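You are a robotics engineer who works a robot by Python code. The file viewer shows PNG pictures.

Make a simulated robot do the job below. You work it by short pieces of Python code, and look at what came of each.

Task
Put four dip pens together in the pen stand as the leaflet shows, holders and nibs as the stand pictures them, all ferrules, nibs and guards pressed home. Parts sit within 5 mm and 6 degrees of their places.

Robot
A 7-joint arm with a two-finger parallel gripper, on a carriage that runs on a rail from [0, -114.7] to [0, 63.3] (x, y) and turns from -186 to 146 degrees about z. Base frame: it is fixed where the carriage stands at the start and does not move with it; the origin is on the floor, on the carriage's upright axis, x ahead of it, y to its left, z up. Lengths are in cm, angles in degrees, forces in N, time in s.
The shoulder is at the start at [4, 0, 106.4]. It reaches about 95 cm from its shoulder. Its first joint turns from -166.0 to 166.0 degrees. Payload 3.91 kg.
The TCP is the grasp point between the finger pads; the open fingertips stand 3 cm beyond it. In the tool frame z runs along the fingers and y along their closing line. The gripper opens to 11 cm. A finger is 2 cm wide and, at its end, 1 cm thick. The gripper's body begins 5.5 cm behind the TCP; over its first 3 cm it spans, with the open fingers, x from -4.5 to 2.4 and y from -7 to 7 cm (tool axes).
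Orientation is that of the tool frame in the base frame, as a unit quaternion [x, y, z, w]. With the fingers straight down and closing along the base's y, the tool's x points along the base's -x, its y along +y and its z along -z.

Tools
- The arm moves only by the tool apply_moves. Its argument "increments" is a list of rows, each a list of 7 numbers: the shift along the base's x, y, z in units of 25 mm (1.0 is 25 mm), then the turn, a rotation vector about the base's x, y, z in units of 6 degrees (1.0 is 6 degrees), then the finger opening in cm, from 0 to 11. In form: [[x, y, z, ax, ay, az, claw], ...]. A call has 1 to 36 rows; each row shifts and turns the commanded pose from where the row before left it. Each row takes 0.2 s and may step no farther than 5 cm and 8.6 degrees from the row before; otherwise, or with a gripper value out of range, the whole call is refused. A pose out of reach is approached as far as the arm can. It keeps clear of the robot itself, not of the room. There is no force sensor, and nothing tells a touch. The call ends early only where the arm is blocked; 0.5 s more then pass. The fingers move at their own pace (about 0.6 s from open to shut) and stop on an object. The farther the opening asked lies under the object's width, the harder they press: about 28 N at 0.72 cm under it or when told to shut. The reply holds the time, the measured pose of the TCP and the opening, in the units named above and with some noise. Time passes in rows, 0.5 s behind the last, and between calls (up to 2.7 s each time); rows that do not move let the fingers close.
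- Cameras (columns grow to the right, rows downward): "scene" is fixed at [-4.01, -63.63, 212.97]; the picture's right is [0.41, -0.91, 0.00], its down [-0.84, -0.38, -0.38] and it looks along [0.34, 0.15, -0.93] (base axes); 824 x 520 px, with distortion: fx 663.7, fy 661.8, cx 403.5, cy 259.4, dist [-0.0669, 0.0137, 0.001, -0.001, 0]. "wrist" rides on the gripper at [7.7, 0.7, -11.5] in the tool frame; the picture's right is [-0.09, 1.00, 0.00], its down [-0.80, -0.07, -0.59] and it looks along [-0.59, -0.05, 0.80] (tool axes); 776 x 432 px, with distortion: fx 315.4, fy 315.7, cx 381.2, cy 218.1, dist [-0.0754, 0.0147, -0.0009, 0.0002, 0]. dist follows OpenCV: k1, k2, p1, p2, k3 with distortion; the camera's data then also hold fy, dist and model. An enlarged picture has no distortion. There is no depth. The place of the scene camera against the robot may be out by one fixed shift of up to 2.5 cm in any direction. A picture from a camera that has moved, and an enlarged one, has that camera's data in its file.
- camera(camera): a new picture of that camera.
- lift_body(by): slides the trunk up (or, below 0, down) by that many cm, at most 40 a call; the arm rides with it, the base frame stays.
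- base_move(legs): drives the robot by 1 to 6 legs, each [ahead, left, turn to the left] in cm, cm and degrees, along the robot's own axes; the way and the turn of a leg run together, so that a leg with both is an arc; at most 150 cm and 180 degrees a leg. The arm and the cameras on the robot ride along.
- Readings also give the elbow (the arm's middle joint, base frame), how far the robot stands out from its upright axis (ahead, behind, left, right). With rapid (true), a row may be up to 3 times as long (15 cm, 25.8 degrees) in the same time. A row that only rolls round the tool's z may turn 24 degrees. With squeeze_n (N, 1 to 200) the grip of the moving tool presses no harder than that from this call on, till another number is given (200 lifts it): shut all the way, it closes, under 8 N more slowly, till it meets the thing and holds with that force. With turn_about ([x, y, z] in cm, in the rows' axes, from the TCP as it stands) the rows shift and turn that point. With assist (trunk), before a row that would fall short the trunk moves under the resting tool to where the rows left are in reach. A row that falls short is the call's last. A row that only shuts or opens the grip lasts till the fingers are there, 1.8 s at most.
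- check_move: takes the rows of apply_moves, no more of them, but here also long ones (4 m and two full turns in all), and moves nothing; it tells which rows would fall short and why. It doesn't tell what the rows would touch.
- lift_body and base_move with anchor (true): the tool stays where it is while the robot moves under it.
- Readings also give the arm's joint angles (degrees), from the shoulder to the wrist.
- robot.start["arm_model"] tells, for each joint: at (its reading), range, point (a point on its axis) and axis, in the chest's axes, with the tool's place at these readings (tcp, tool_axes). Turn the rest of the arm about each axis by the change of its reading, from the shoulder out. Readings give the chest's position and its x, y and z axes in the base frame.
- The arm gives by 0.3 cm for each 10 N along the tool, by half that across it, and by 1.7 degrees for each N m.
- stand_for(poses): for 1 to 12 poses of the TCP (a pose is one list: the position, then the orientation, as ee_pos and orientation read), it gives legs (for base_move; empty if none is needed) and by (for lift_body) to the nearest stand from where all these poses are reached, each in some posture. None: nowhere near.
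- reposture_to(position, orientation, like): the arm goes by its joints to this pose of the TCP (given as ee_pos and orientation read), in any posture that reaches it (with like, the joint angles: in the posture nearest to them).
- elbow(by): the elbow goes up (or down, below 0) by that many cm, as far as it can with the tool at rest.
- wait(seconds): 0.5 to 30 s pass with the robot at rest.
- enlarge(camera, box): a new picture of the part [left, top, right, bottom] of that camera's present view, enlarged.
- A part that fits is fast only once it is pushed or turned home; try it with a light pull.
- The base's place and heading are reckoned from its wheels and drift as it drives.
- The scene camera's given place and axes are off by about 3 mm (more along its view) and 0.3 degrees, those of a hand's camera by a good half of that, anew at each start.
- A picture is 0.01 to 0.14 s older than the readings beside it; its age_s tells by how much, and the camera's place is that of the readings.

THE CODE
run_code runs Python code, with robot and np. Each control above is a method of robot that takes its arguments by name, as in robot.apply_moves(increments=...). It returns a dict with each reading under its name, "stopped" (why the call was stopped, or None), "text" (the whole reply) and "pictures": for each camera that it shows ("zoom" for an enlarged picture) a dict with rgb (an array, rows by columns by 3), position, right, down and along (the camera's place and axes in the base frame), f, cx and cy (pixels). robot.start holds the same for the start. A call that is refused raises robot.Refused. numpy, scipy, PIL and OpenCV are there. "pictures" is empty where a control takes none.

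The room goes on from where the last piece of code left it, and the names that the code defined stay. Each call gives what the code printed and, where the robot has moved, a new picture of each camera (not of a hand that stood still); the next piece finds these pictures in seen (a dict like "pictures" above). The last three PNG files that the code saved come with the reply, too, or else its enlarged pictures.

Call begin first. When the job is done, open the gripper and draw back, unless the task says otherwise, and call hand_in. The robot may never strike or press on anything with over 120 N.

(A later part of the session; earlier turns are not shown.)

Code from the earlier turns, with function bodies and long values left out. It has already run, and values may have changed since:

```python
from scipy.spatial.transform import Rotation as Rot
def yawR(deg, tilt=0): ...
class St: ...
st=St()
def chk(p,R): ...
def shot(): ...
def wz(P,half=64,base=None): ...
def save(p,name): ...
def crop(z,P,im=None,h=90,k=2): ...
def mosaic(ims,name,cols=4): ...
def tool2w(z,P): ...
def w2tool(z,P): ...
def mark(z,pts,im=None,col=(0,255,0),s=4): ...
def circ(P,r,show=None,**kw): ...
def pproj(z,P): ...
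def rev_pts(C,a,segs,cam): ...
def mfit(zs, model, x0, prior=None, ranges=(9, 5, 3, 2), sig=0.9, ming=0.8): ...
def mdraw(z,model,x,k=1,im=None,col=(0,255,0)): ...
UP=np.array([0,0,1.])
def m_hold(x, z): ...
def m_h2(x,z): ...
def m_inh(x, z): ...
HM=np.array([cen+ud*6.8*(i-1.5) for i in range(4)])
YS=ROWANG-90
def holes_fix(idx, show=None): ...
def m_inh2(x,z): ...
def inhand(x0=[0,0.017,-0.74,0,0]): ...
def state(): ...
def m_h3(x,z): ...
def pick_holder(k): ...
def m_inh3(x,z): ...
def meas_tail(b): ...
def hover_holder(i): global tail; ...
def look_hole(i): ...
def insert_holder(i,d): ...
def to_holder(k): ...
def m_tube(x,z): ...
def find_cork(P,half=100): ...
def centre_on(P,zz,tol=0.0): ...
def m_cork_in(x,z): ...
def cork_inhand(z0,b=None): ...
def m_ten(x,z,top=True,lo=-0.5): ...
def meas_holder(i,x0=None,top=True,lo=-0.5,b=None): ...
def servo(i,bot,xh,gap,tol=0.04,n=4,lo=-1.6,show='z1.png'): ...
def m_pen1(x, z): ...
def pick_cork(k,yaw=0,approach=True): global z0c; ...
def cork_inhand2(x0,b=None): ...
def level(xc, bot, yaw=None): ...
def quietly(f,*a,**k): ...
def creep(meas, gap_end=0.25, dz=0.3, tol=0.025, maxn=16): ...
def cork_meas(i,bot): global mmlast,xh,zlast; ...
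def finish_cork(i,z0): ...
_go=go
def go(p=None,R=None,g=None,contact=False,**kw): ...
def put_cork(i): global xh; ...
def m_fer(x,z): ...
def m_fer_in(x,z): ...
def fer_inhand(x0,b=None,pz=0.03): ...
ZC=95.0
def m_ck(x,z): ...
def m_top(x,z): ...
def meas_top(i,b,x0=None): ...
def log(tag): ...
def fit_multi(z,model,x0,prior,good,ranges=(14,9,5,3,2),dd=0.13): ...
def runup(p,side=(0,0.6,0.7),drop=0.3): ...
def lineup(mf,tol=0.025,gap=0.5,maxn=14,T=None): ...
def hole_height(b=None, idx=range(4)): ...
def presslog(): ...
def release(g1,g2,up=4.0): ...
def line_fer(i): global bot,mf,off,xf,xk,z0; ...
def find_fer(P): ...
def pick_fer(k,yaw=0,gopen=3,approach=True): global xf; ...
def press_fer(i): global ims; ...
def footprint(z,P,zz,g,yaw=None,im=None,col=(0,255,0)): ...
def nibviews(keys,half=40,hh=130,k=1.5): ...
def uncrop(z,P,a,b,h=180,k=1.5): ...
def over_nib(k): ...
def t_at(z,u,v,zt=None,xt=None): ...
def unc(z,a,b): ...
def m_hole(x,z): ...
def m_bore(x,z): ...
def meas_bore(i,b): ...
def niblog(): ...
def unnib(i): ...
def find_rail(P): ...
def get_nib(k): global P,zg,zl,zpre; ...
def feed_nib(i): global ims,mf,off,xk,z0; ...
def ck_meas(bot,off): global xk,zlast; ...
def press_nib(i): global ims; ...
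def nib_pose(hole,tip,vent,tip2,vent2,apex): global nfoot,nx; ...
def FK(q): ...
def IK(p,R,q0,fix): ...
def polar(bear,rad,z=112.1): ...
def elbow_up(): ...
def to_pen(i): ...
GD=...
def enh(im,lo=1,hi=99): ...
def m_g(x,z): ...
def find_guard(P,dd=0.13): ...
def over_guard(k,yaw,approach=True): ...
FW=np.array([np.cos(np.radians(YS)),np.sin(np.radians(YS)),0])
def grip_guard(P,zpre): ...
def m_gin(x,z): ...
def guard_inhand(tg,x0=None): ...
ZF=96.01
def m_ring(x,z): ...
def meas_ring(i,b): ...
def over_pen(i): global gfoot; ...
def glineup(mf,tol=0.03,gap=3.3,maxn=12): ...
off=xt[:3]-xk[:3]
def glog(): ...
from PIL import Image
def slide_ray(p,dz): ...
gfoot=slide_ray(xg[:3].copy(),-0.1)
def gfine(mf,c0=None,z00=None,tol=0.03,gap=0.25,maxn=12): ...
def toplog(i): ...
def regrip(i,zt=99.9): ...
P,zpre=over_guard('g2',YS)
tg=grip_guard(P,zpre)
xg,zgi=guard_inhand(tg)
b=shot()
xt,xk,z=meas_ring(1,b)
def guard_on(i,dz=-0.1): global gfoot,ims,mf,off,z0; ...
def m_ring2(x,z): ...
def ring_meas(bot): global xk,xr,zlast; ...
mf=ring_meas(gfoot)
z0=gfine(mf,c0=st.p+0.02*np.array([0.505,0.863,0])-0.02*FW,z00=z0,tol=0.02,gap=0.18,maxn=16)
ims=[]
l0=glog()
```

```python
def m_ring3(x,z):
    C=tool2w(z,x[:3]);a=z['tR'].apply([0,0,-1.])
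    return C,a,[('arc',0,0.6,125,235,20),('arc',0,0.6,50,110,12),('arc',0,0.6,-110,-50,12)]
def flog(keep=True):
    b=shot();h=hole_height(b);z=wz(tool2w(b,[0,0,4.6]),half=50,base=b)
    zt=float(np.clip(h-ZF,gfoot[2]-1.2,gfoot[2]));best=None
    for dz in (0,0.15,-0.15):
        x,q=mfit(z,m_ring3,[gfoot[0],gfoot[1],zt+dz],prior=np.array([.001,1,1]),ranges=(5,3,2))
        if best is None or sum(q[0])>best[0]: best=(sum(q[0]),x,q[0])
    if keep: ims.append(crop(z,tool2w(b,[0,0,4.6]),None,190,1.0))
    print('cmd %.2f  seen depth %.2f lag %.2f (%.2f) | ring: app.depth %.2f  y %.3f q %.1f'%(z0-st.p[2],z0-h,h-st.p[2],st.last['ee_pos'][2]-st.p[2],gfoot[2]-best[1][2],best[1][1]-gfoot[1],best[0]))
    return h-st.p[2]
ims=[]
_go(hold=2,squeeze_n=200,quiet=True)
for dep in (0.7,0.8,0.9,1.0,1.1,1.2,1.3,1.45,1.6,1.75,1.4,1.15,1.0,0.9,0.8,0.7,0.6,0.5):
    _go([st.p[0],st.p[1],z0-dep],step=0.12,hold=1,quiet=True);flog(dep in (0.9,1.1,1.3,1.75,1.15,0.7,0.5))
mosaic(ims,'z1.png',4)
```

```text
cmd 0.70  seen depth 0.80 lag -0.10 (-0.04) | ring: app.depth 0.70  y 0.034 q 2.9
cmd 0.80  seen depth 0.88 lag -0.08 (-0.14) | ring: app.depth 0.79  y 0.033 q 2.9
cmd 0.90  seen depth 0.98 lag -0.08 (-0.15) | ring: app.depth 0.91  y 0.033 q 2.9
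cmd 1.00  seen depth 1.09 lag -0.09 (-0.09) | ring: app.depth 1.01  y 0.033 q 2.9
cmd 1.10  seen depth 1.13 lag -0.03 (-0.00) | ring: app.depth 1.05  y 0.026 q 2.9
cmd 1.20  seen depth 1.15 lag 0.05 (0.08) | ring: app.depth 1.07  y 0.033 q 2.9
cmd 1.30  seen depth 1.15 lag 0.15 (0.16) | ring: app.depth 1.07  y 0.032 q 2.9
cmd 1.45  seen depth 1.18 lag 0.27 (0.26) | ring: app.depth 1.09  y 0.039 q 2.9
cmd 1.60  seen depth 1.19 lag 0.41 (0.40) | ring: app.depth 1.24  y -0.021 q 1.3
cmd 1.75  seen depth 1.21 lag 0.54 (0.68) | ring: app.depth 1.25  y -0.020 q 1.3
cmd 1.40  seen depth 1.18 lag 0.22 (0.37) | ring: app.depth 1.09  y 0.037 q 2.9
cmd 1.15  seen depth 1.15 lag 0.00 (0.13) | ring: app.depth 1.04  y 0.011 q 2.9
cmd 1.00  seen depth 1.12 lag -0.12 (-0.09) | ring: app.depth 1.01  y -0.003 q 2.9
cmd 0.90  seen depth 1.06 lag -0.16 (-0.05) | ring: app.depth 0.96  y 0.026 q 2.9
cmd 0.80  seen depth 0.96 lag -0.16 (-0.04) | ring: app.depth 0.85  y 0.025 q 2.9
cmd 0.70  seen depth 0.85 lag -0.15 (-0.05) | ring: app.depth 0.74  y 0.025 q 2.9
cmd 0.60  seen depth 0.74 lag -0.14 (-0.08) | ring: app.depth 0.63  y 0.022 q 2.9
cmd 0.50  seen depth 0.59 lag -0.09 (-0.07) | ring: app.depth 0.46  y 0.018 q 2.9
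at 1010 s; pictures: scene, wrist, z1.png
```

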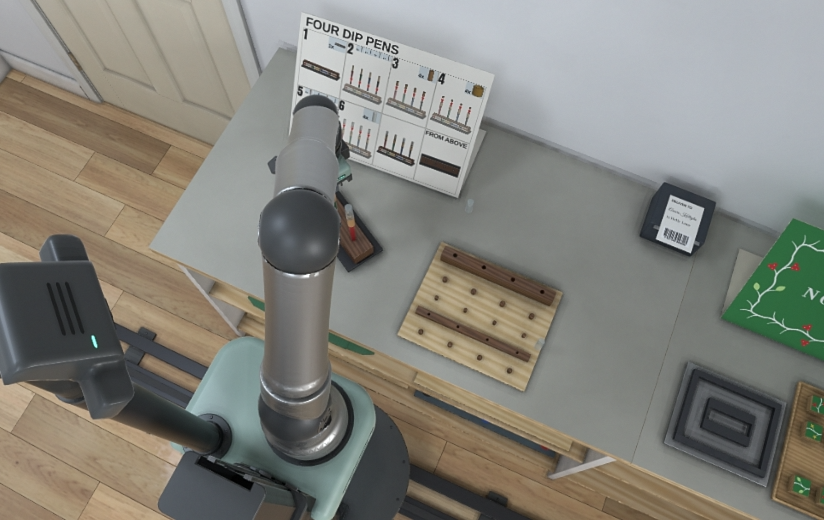

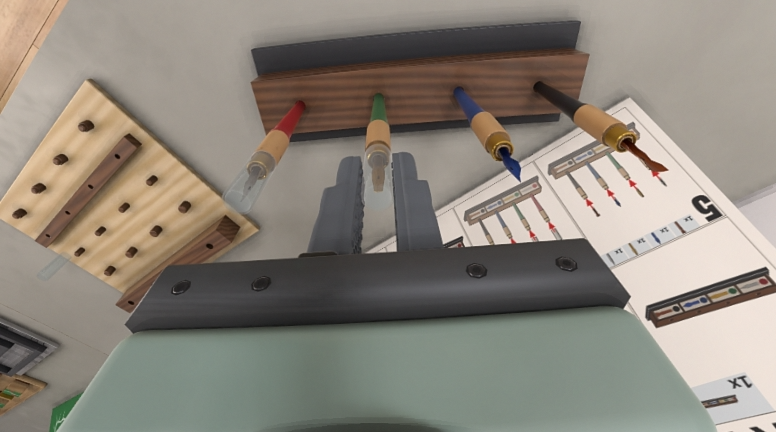

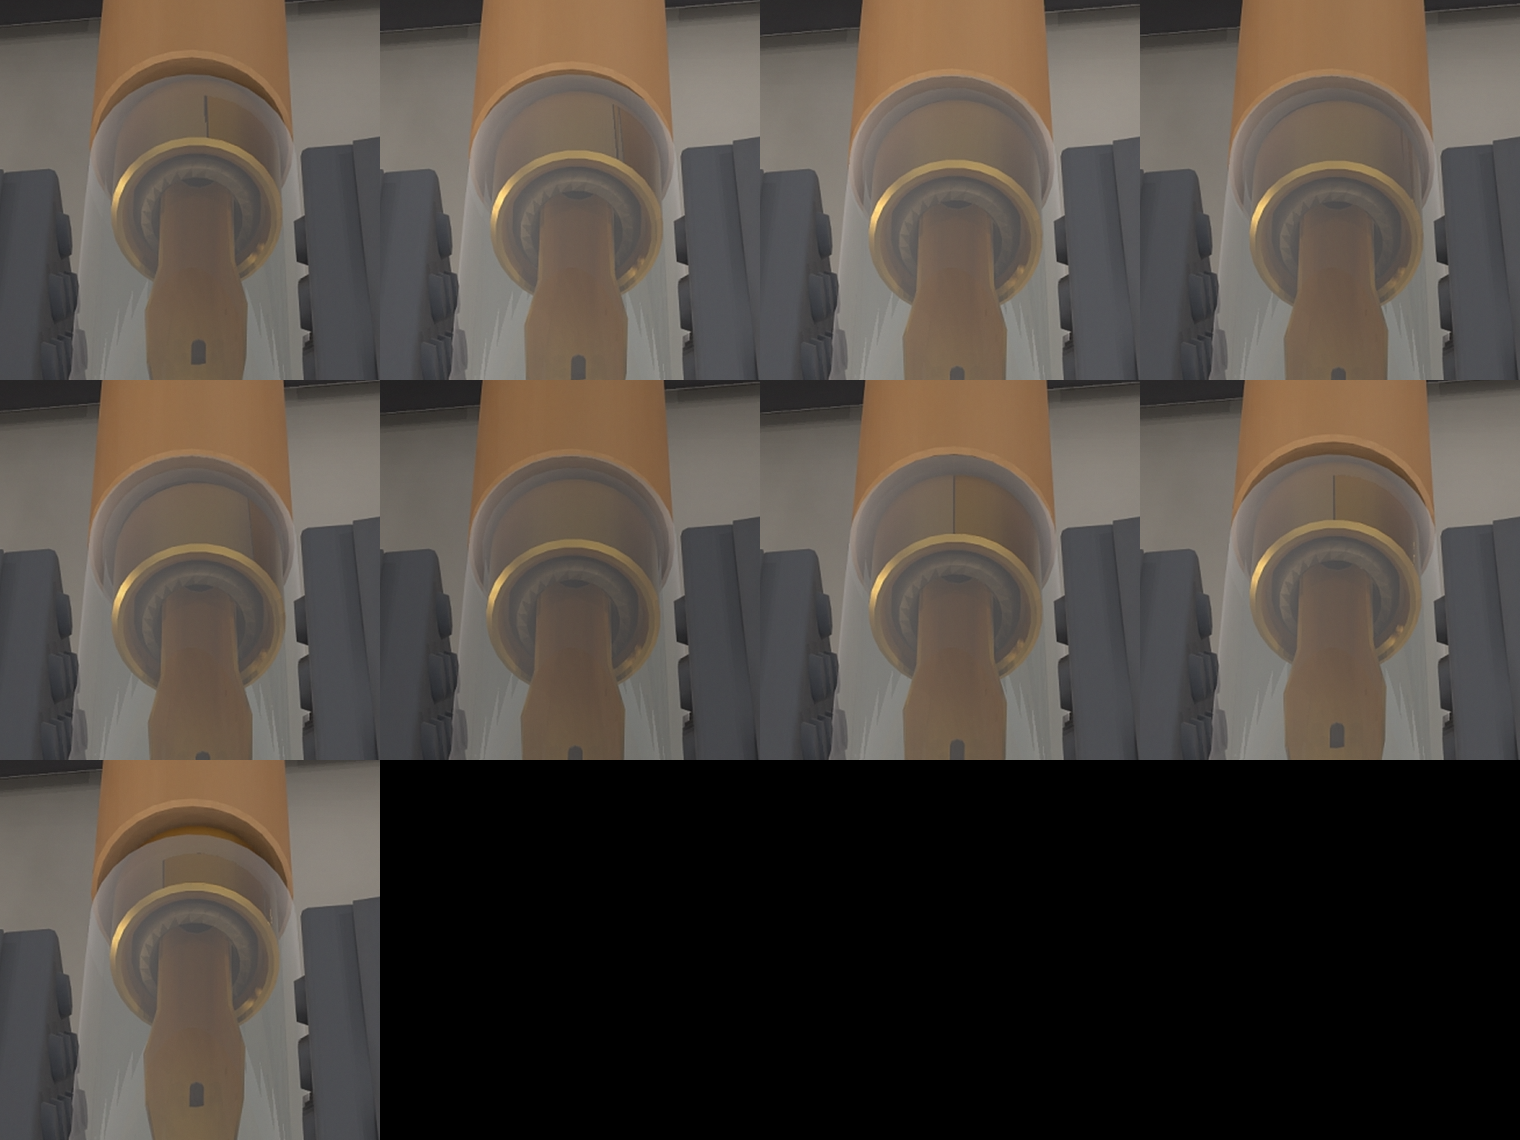

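```python
_go([st.p[0],st.p[1],z0-1.12],step=0.12,hold=2,quiet=True)
release(2.2,3.4,4.5)
go([st.p[0],st.p[1],108],quiet=True)
go([45,-44,108],quiet=True)
go(R=yawR(95),g=9)
az=np.radians(95);u=np.array([np.cos(az),np.sin(az),0]);ax=np.cross(u,UP)
Rside=Rot.from_rotvec(ax*np.radians(58))*yawR(95)
print(Rside.apply([0,0,1]),Rside.apply([7.7,0.7,-11.5]))
print(st.last['text'])
```

```text
t 1021.7 pos [45.05, -44.03, 107.9] err [ 0.04 -0.02 -0.1 ] aerr [-0.01  0.32  0.43] w 9.0 stop None
[-0.074  0.845 -0.53 ] [  0.508 -13.841  -0.436]
clock: 1021.7
ee_pos: [45.05, -44.03, 107.9]
orientation: [0.74, -0.673, -0.002, 0.002]
gripper_width: 9.0
joint angles: [26.7, 7.6, 25.4, 113.9, -3.8, 59.6, -94.9]
elbow: [12.32, -44.02, 143.41]
joints allow a turn about the tool's z of: [270.0, -80.0]
trunk travel left (down, up): [-50.8, 8.2]
robot x, y, heading: [-0.1, -41.6, 0.2]
stands out: [51.1, 20.9, 126.1, 94.0]
chest position: [-0.03, -41.76, 106.28]
chest axes: [[1.0, 0.0, 0.0], [0.0, 1.0, 0.0], [0.0, 0.0, 1.0]]
at 1022 s; pictures: scene, wrist
```

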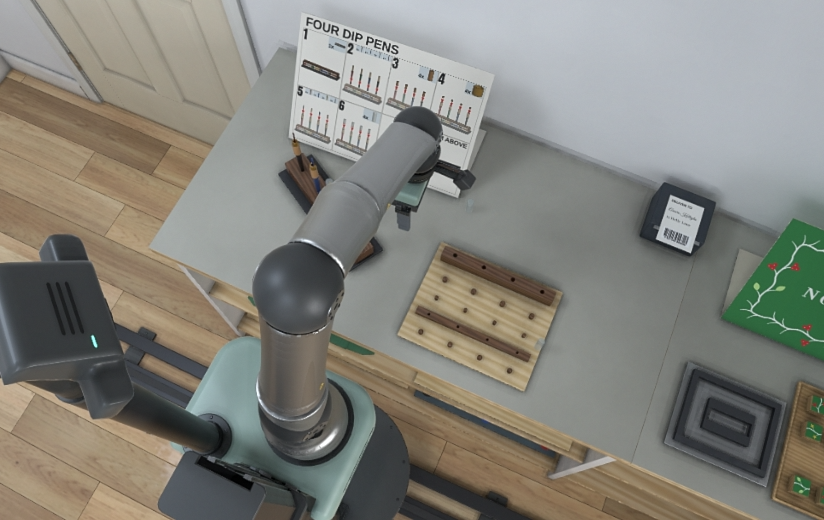

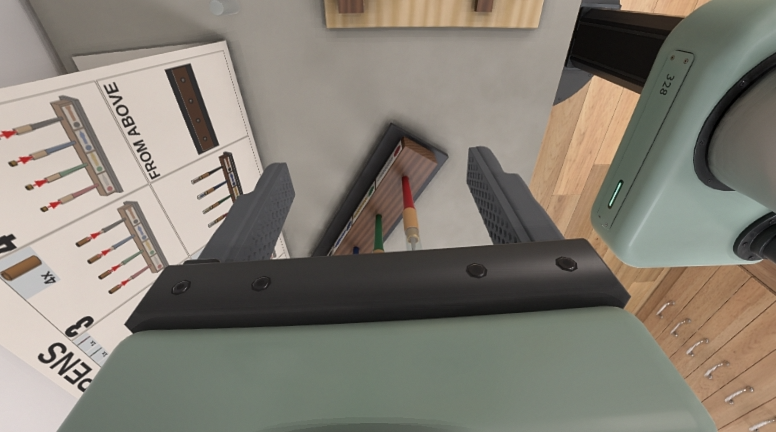

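```python
Rside=Rot.from_rotvec(ax*np.radians(65))*yawR(95)
chk([44,-44,108],Rside);chk([44,-39.5,97.4],Rside)
go([44,-44,108],Rside,quiet=True)
go([44,-43,97.4],step=2,quiet=True)
go([44,-39.5,97.4],step=1,hold=3)
print(st.last['text'])
b=shot();print(b['position'])
zs=[]
for i in range(4):
    P=np.array([*HM[i][:2],95.3]);z=wz(P,half=64,base=b);zs.append(z)
for i in (0,2,3):
    Image.fromarray(np.ascontiguousarray(zs[i]['rgb'][::-1,::-1])).resize((1552,864),Image.LANCZOS).save('z%d.png'%max(i,1))
```

```text
every row is in reach
every row is in reach
t 1027.0 pos [44.03, -39.5, 97.24] err [ 0.03  0.   -0.16] aerr [-0.1  -0.03  0.16] w 9.0 stop None
clock: 1027.0
ee_pos: [44.03, -39.5, 97.24]
orientation: [0.623, -0.569, -0.396, -0.362]
gripper_width: 9.0
joint angles: [46.4, 37.8, 30.5, 117.8, 43.7, 67.5, -143.6]
elbow: [23.25, -59.03, 134.51]
joints allow a turn about the tool's z of: [330.0, -120.0]
trunk travel left (down, up): [-50.8, 8.2]
robot x, y, heading: [-0.1, -41.6, 0.2]
stands out: [51.4, 20.9, 126.1, 94.0]
chest position: [-0.03, -41.76, 106.28]
chest axes: [[1.0, 0.0, 0.0], [0.0, 1.0, 0.0], [0.0, 0.0, 1.0]]
[ 44.441 -53.083  95.141]
at 1027 s; pictures: scene, wrist, z1.png, z2.png, z3.png
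```

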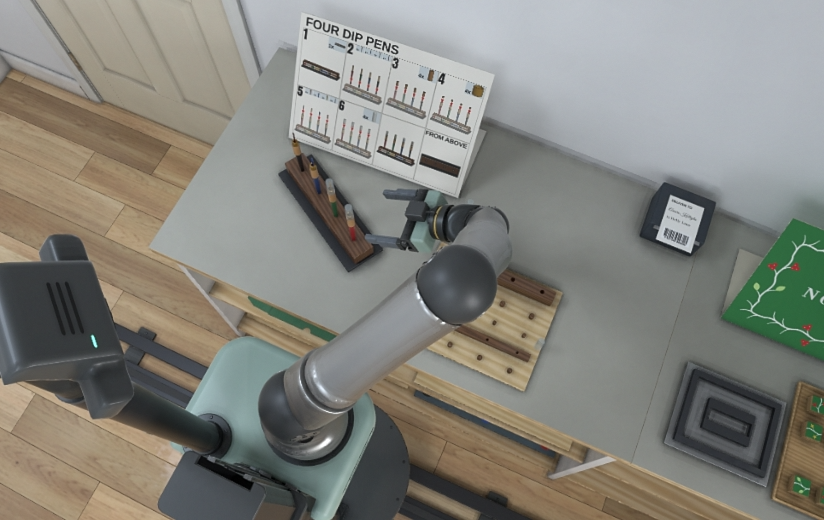

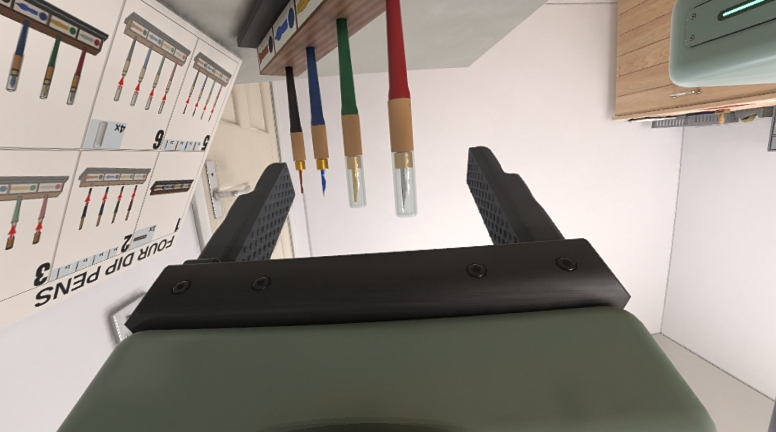

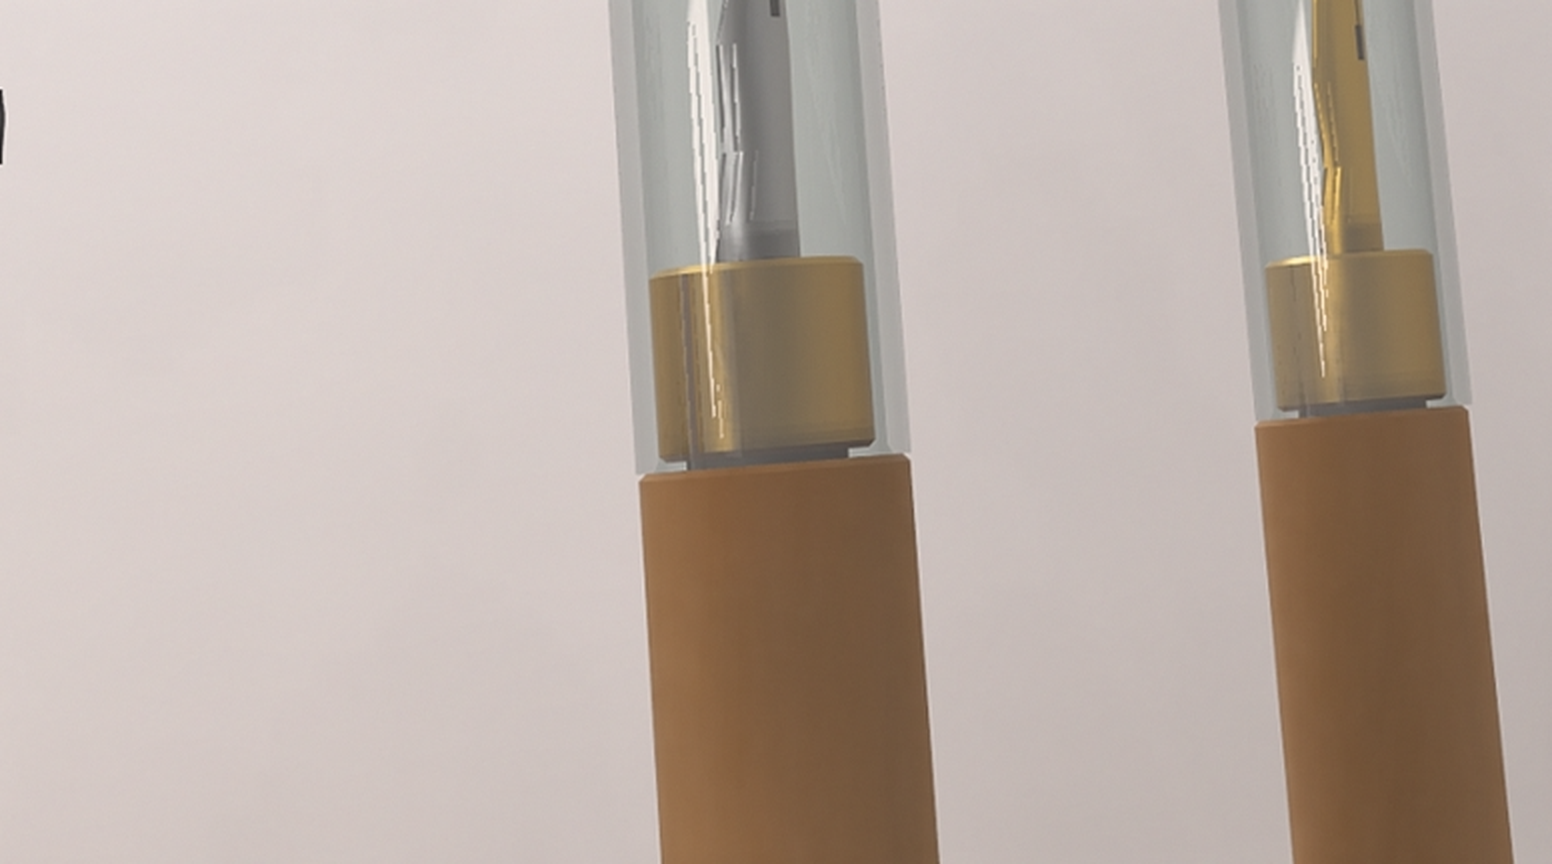

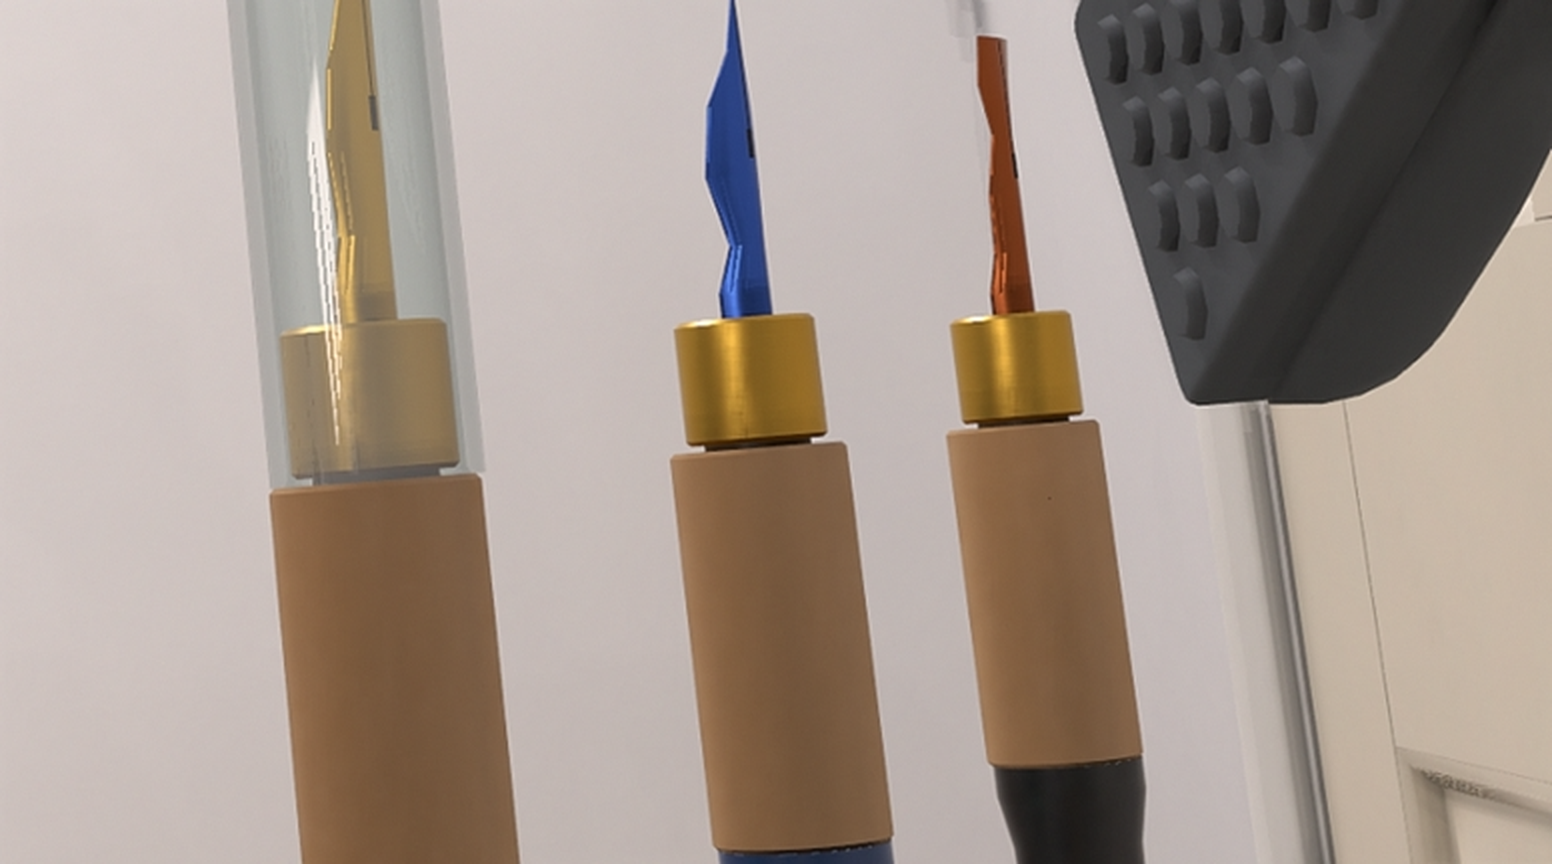

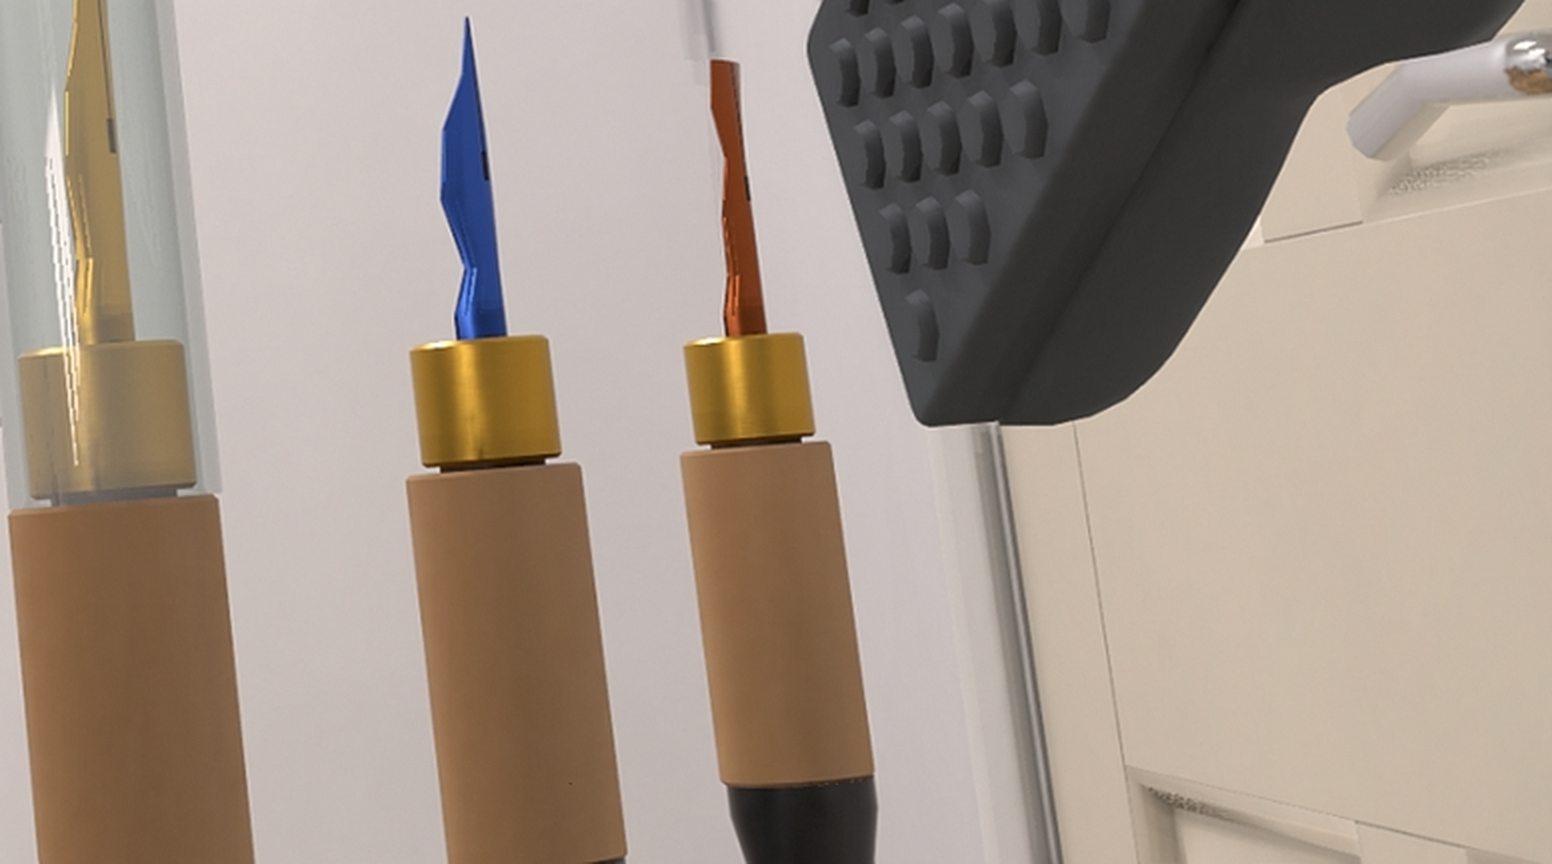

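```python
z=wz(np.array([*HM[0][:2],97.6]),half=72,base=b)
Image.fromarray(np.ascontiguousarray(enh(z['rgb'])[::-1,::-1])).resize((1552,864),Image.LANCZOS).save('z1.png')
z=wz(np.array([*HM[0][:2],95.2]),half=36,base=b)
Image.fromarray(np.ascontiguousarray(enh(z['rgb'])[::-1,::-1])).resize((1552,864),Image.LANCZOS).save('z2.png')
z=wz(np.array([*HM[1][:2],93.5]),half=170,base=b)
Image.fromarray(np.ascontiguousarray(z['rgb'][::-1,::-1])).resize((1552,864),Image.LANCZOS).save('z3.png')
```

```text
at 1027 s; pictures: z1.png, z2.png, z3.png
```

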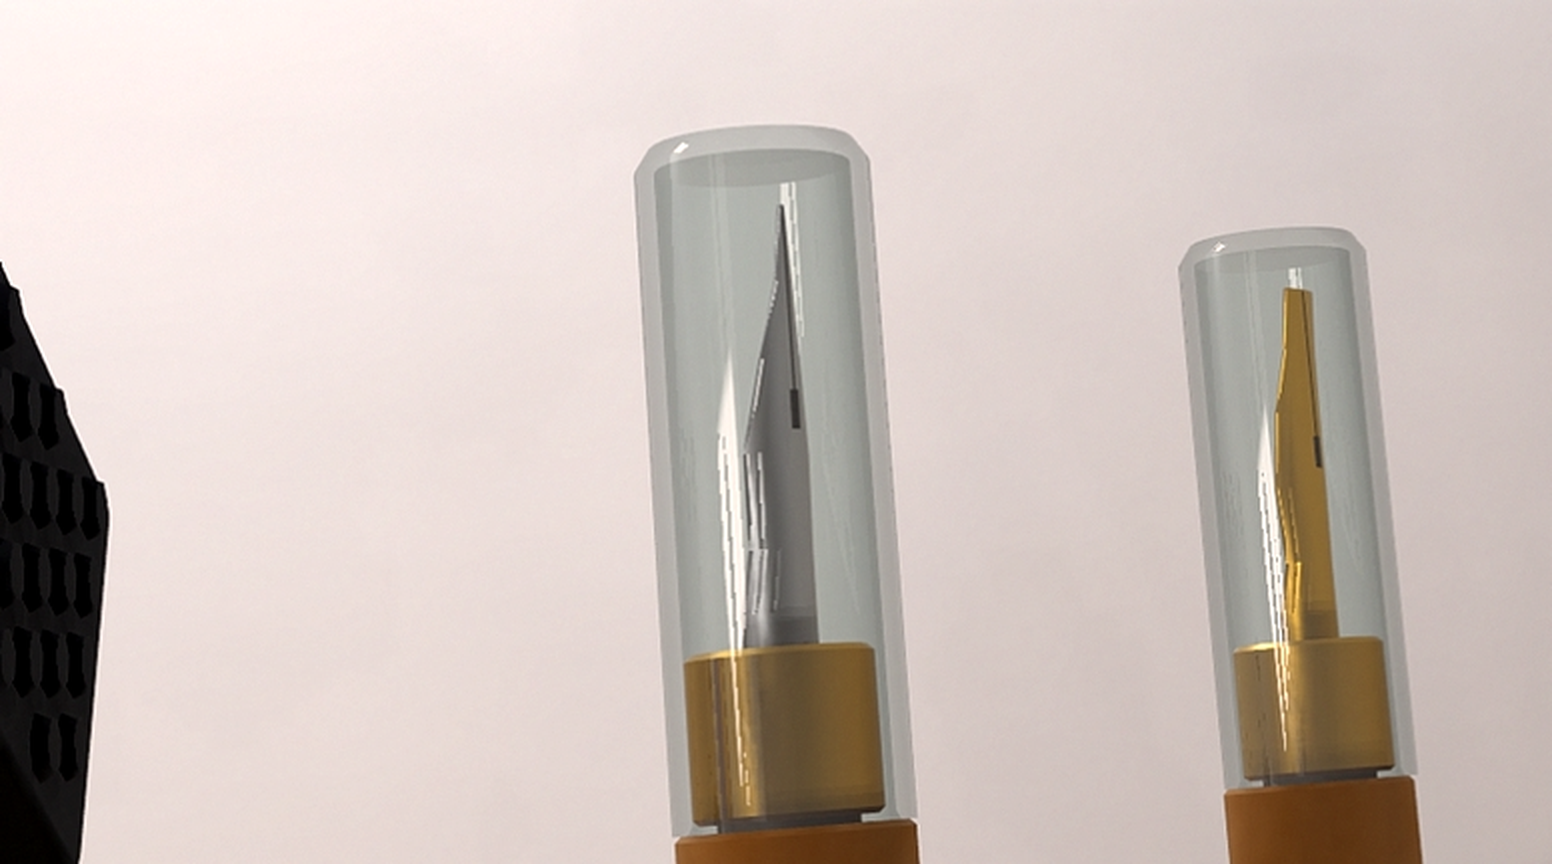

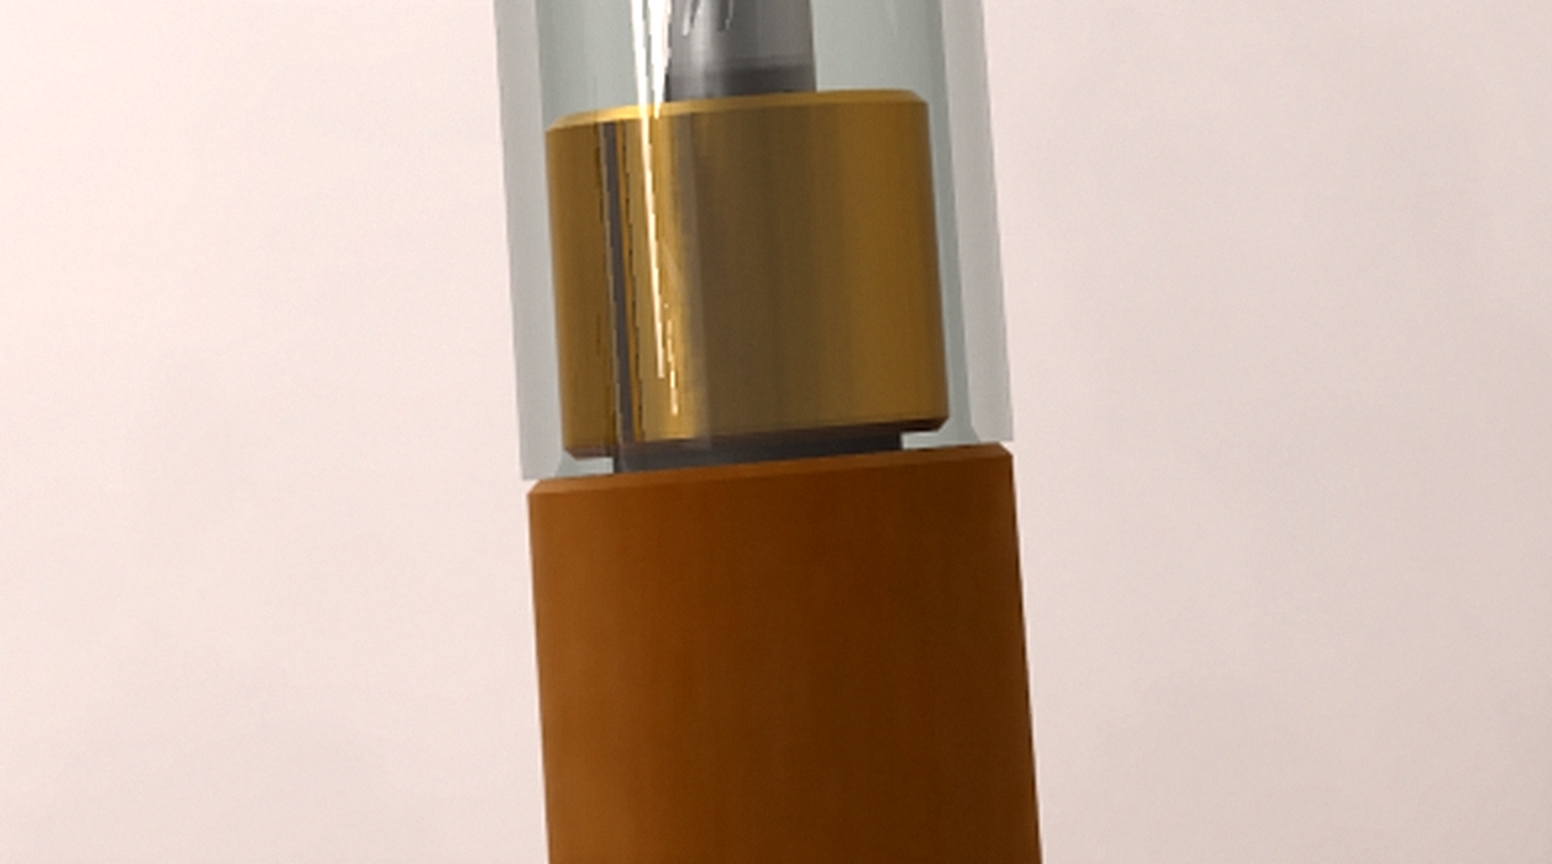

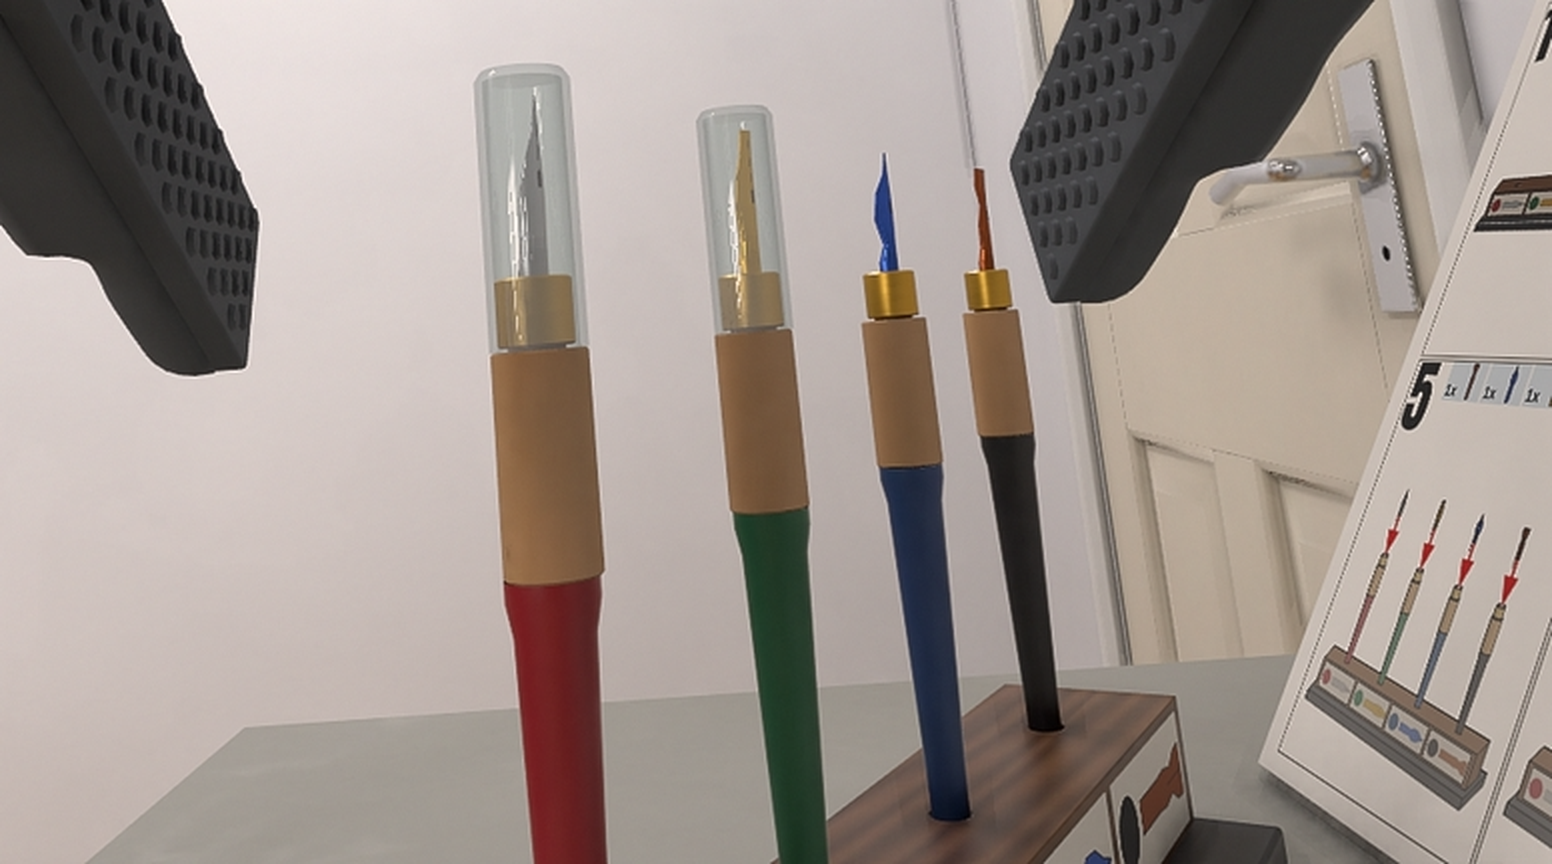

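```python
go([44,-44,98],step=2,quiet=True);go([45,-44,108],step=2.5,quiet=True)
go(R=yawR(95),quiet=True);go(R=yawR(YS),g=0,quiet=True,squeeze_n=200)
go([HM[0][0],HM[0][1],108],quiet=True);elbow_up()
def top_press(i,F):
    global ims
    go([HM[i][0],HM[i][1],104.3],g=0,step=1,hold=3,quiet=True)
    b=shot();z=wz(np.array([*HM[i][:2],96.0]),half=66,base=b)
    xc,qc=fit_multi(z,m_ck,[HM[i][0],HM[i][1],ZC],np.array([1,1,.001]),0.8);print(xc,qc)
    d=xc+[0,0,4.3]-tool2w(z,[0,0,w2tool(z,xc+[0,0,4.3])[2]]);assert np.linalg.norm(d)<0.5
    ims=[]
    _go([st.p[0]+d[0],st.p[1]+d[1],102.8],step=0.3,hold=1,quiet=True);l0=toplog(i)
    zs=np.linspace(102.42-l0,102.42-l0-0.03*F,5)[1:]
    for zz in zs:
        _go([st.p[0],st.p[1],zz],step=0.12,hold=3,quiet=True);l=toplog(i)
    _go(hold=5,quiet=True)
    _go([st.p[0],st.p[1],102.9],step=0.15,hold=2,quiet=True);toplog(i)
    mosaic(ims,'z2.png',3)
    go([st.p[0],st.p[1],104.0],step=0.5,quiet=True);go(g=3.0,hold=3,quiet=True)
top_press(0,50)
regrip(0)
z0=st.p[2]+1.1
ims=[];glog()
for dep in (0.8,0.5):
    _go([st.p[0],st.p[1],z0-dep],step=0.1,hold=2,quiet=True);glog()
mosaic(ims,'z1.png',3)
```

```text
elbow [7.3, 4.5, 22.7, 117.3, -2.0, 58.7, 46.6] [10.51, -41.09, 143.9]
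[ 41.921 -31.931  95.   ] [0.97, 0.9, 0.86]
cmd z 102.80  seen z 102.75  meas lag 0.03  seen lag -0.05
cmd z 102.09  seen z 102.38  meas lag 0.30  seen lag 0.29
cmd z 101.72  seen z 102.40  meas lag 0.63  seen lag 0.68
cmd z 101.34  seen z nan  meas lag 0.78  seen lag nan
cmd z 100.97  seen z nan  meas lag 1.13  seen lag nan
cmd z 102.90  seen z 102.90  meas lag -0.11  seen lag -0.00
[ 41.813 -31.933  95.   ] [0.97, 0.95, 0.71] [-0.082 -0.01   0.   ]
[ 41.861 -31.862  95.   ] [1.0, 0.95, 0.57] [0.002 0.082 1.894]
t 1059.0 pos [41.82, -31.93, 99.9] err [-0.01  0.01  0.  ] aerr [-0.01 -0.02  0.14] w 1.42 stop None
cmd depth 1.10  meas lag 0.00  seen lag 0.04  w 1.42
cmd depth 0.80  meas lag 0.01  seen lag 0.04  w 1.42
cmd depth 0.50  meas lag 0.06  seen lag 0.01  w 1.42
at 1061 s; pictures: scene, wrist, z2.png, z1.png
```

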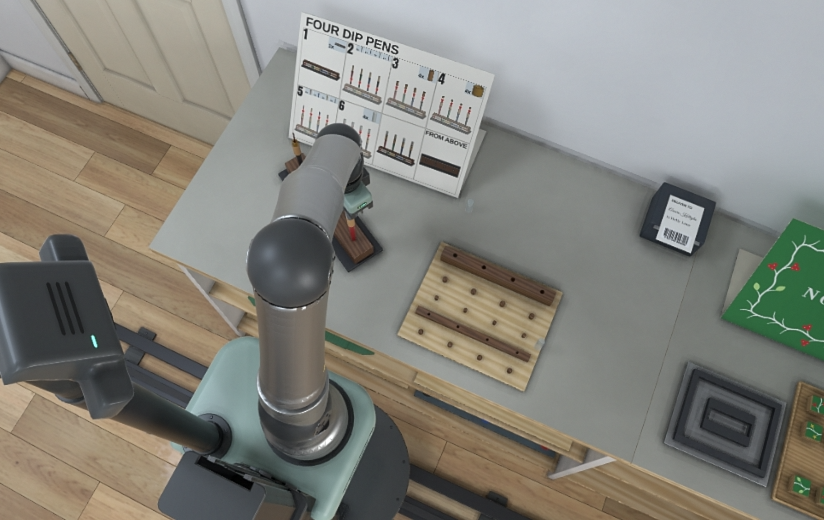

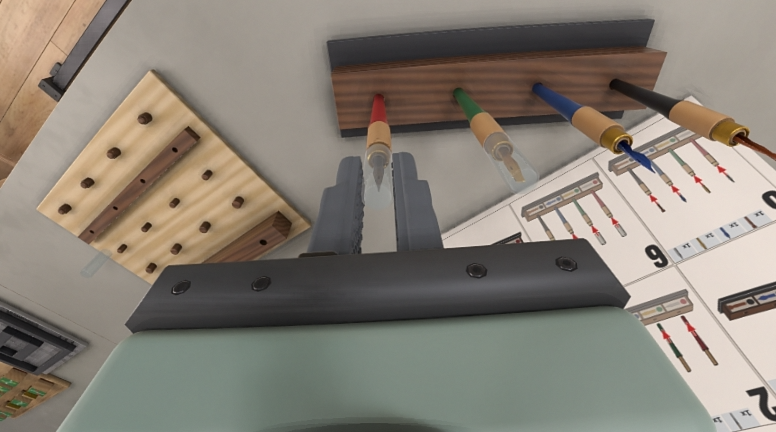

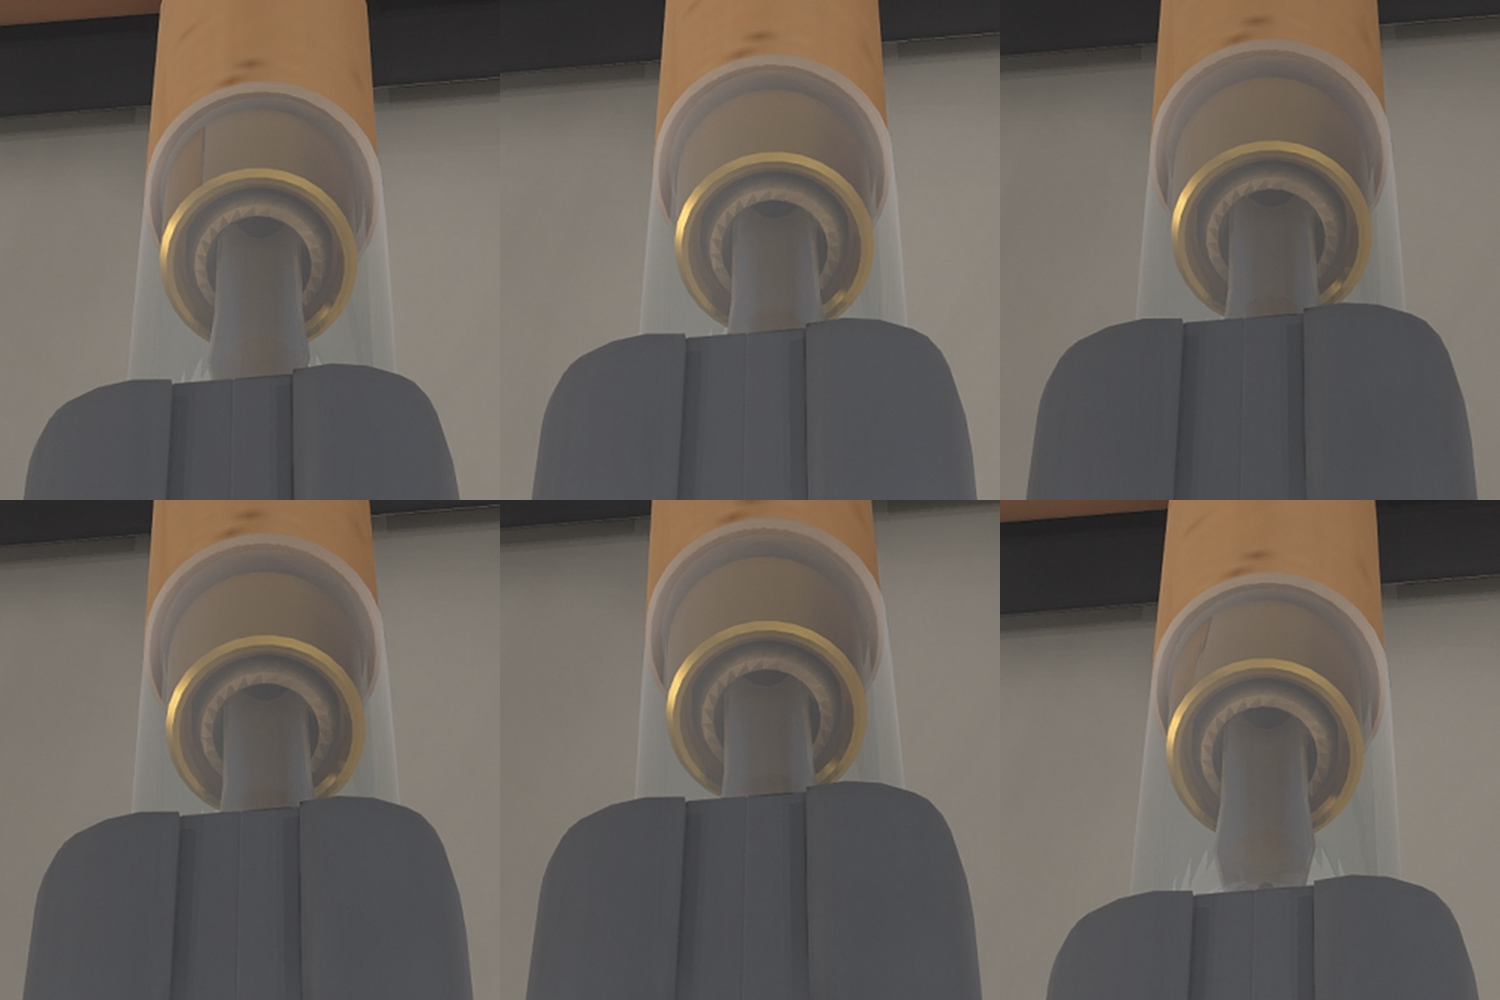

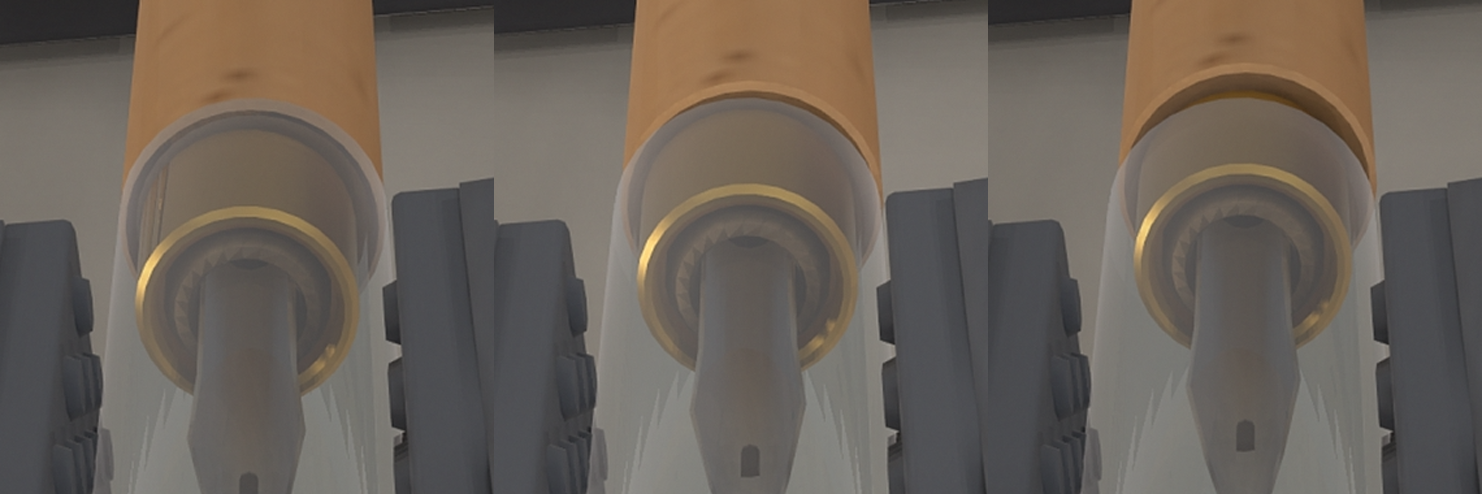

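```python
_go([st.p[0],st.p[1],z0-1.12],step=0.12,hold=2,quiet=True)
release(2.2,3.4,4.5)
P=GD['g3']
go([st.p[0],st.p[1],107],g=3.4,quiet=True)
chk([P[0],P[1],107],yawR(YS));chk([P[0],P[1],85.6],yawR(YS))
go([P[0],P[1],107],yawR(YS),quiet=True);elbow_up()
go([P[0],P[1],P[2]+11],hold=3)
b=shot();z=wz(P+[0,0,2.3],half=64,base=b)
Image.fromarray(enh(z['rgb'])).resize((1552,864),Image.LANCZOS).save('z1.png')
P1,q,z=find_guard(P)
```

```text
every row is in reach
every row is in reach
   elbow [45.4, 16.4, -1.0, 102.7, 0.3, 60.9, -16.4] [13.98, -52.17, 141.57]
t 1072.2 pos [37.06, -76.2, 91.61] err [0.   0.05 0.01] aerr [-0.01  0.    0.18] w 3.44 stop None
guard [ 37.054 -76.556  80.6  ] [0.52, 0.62, 0.38, 0.38] tool [-0.164 -0.293 11.006]
at 1072 s; pictures: scene, wrist, z1.png
```

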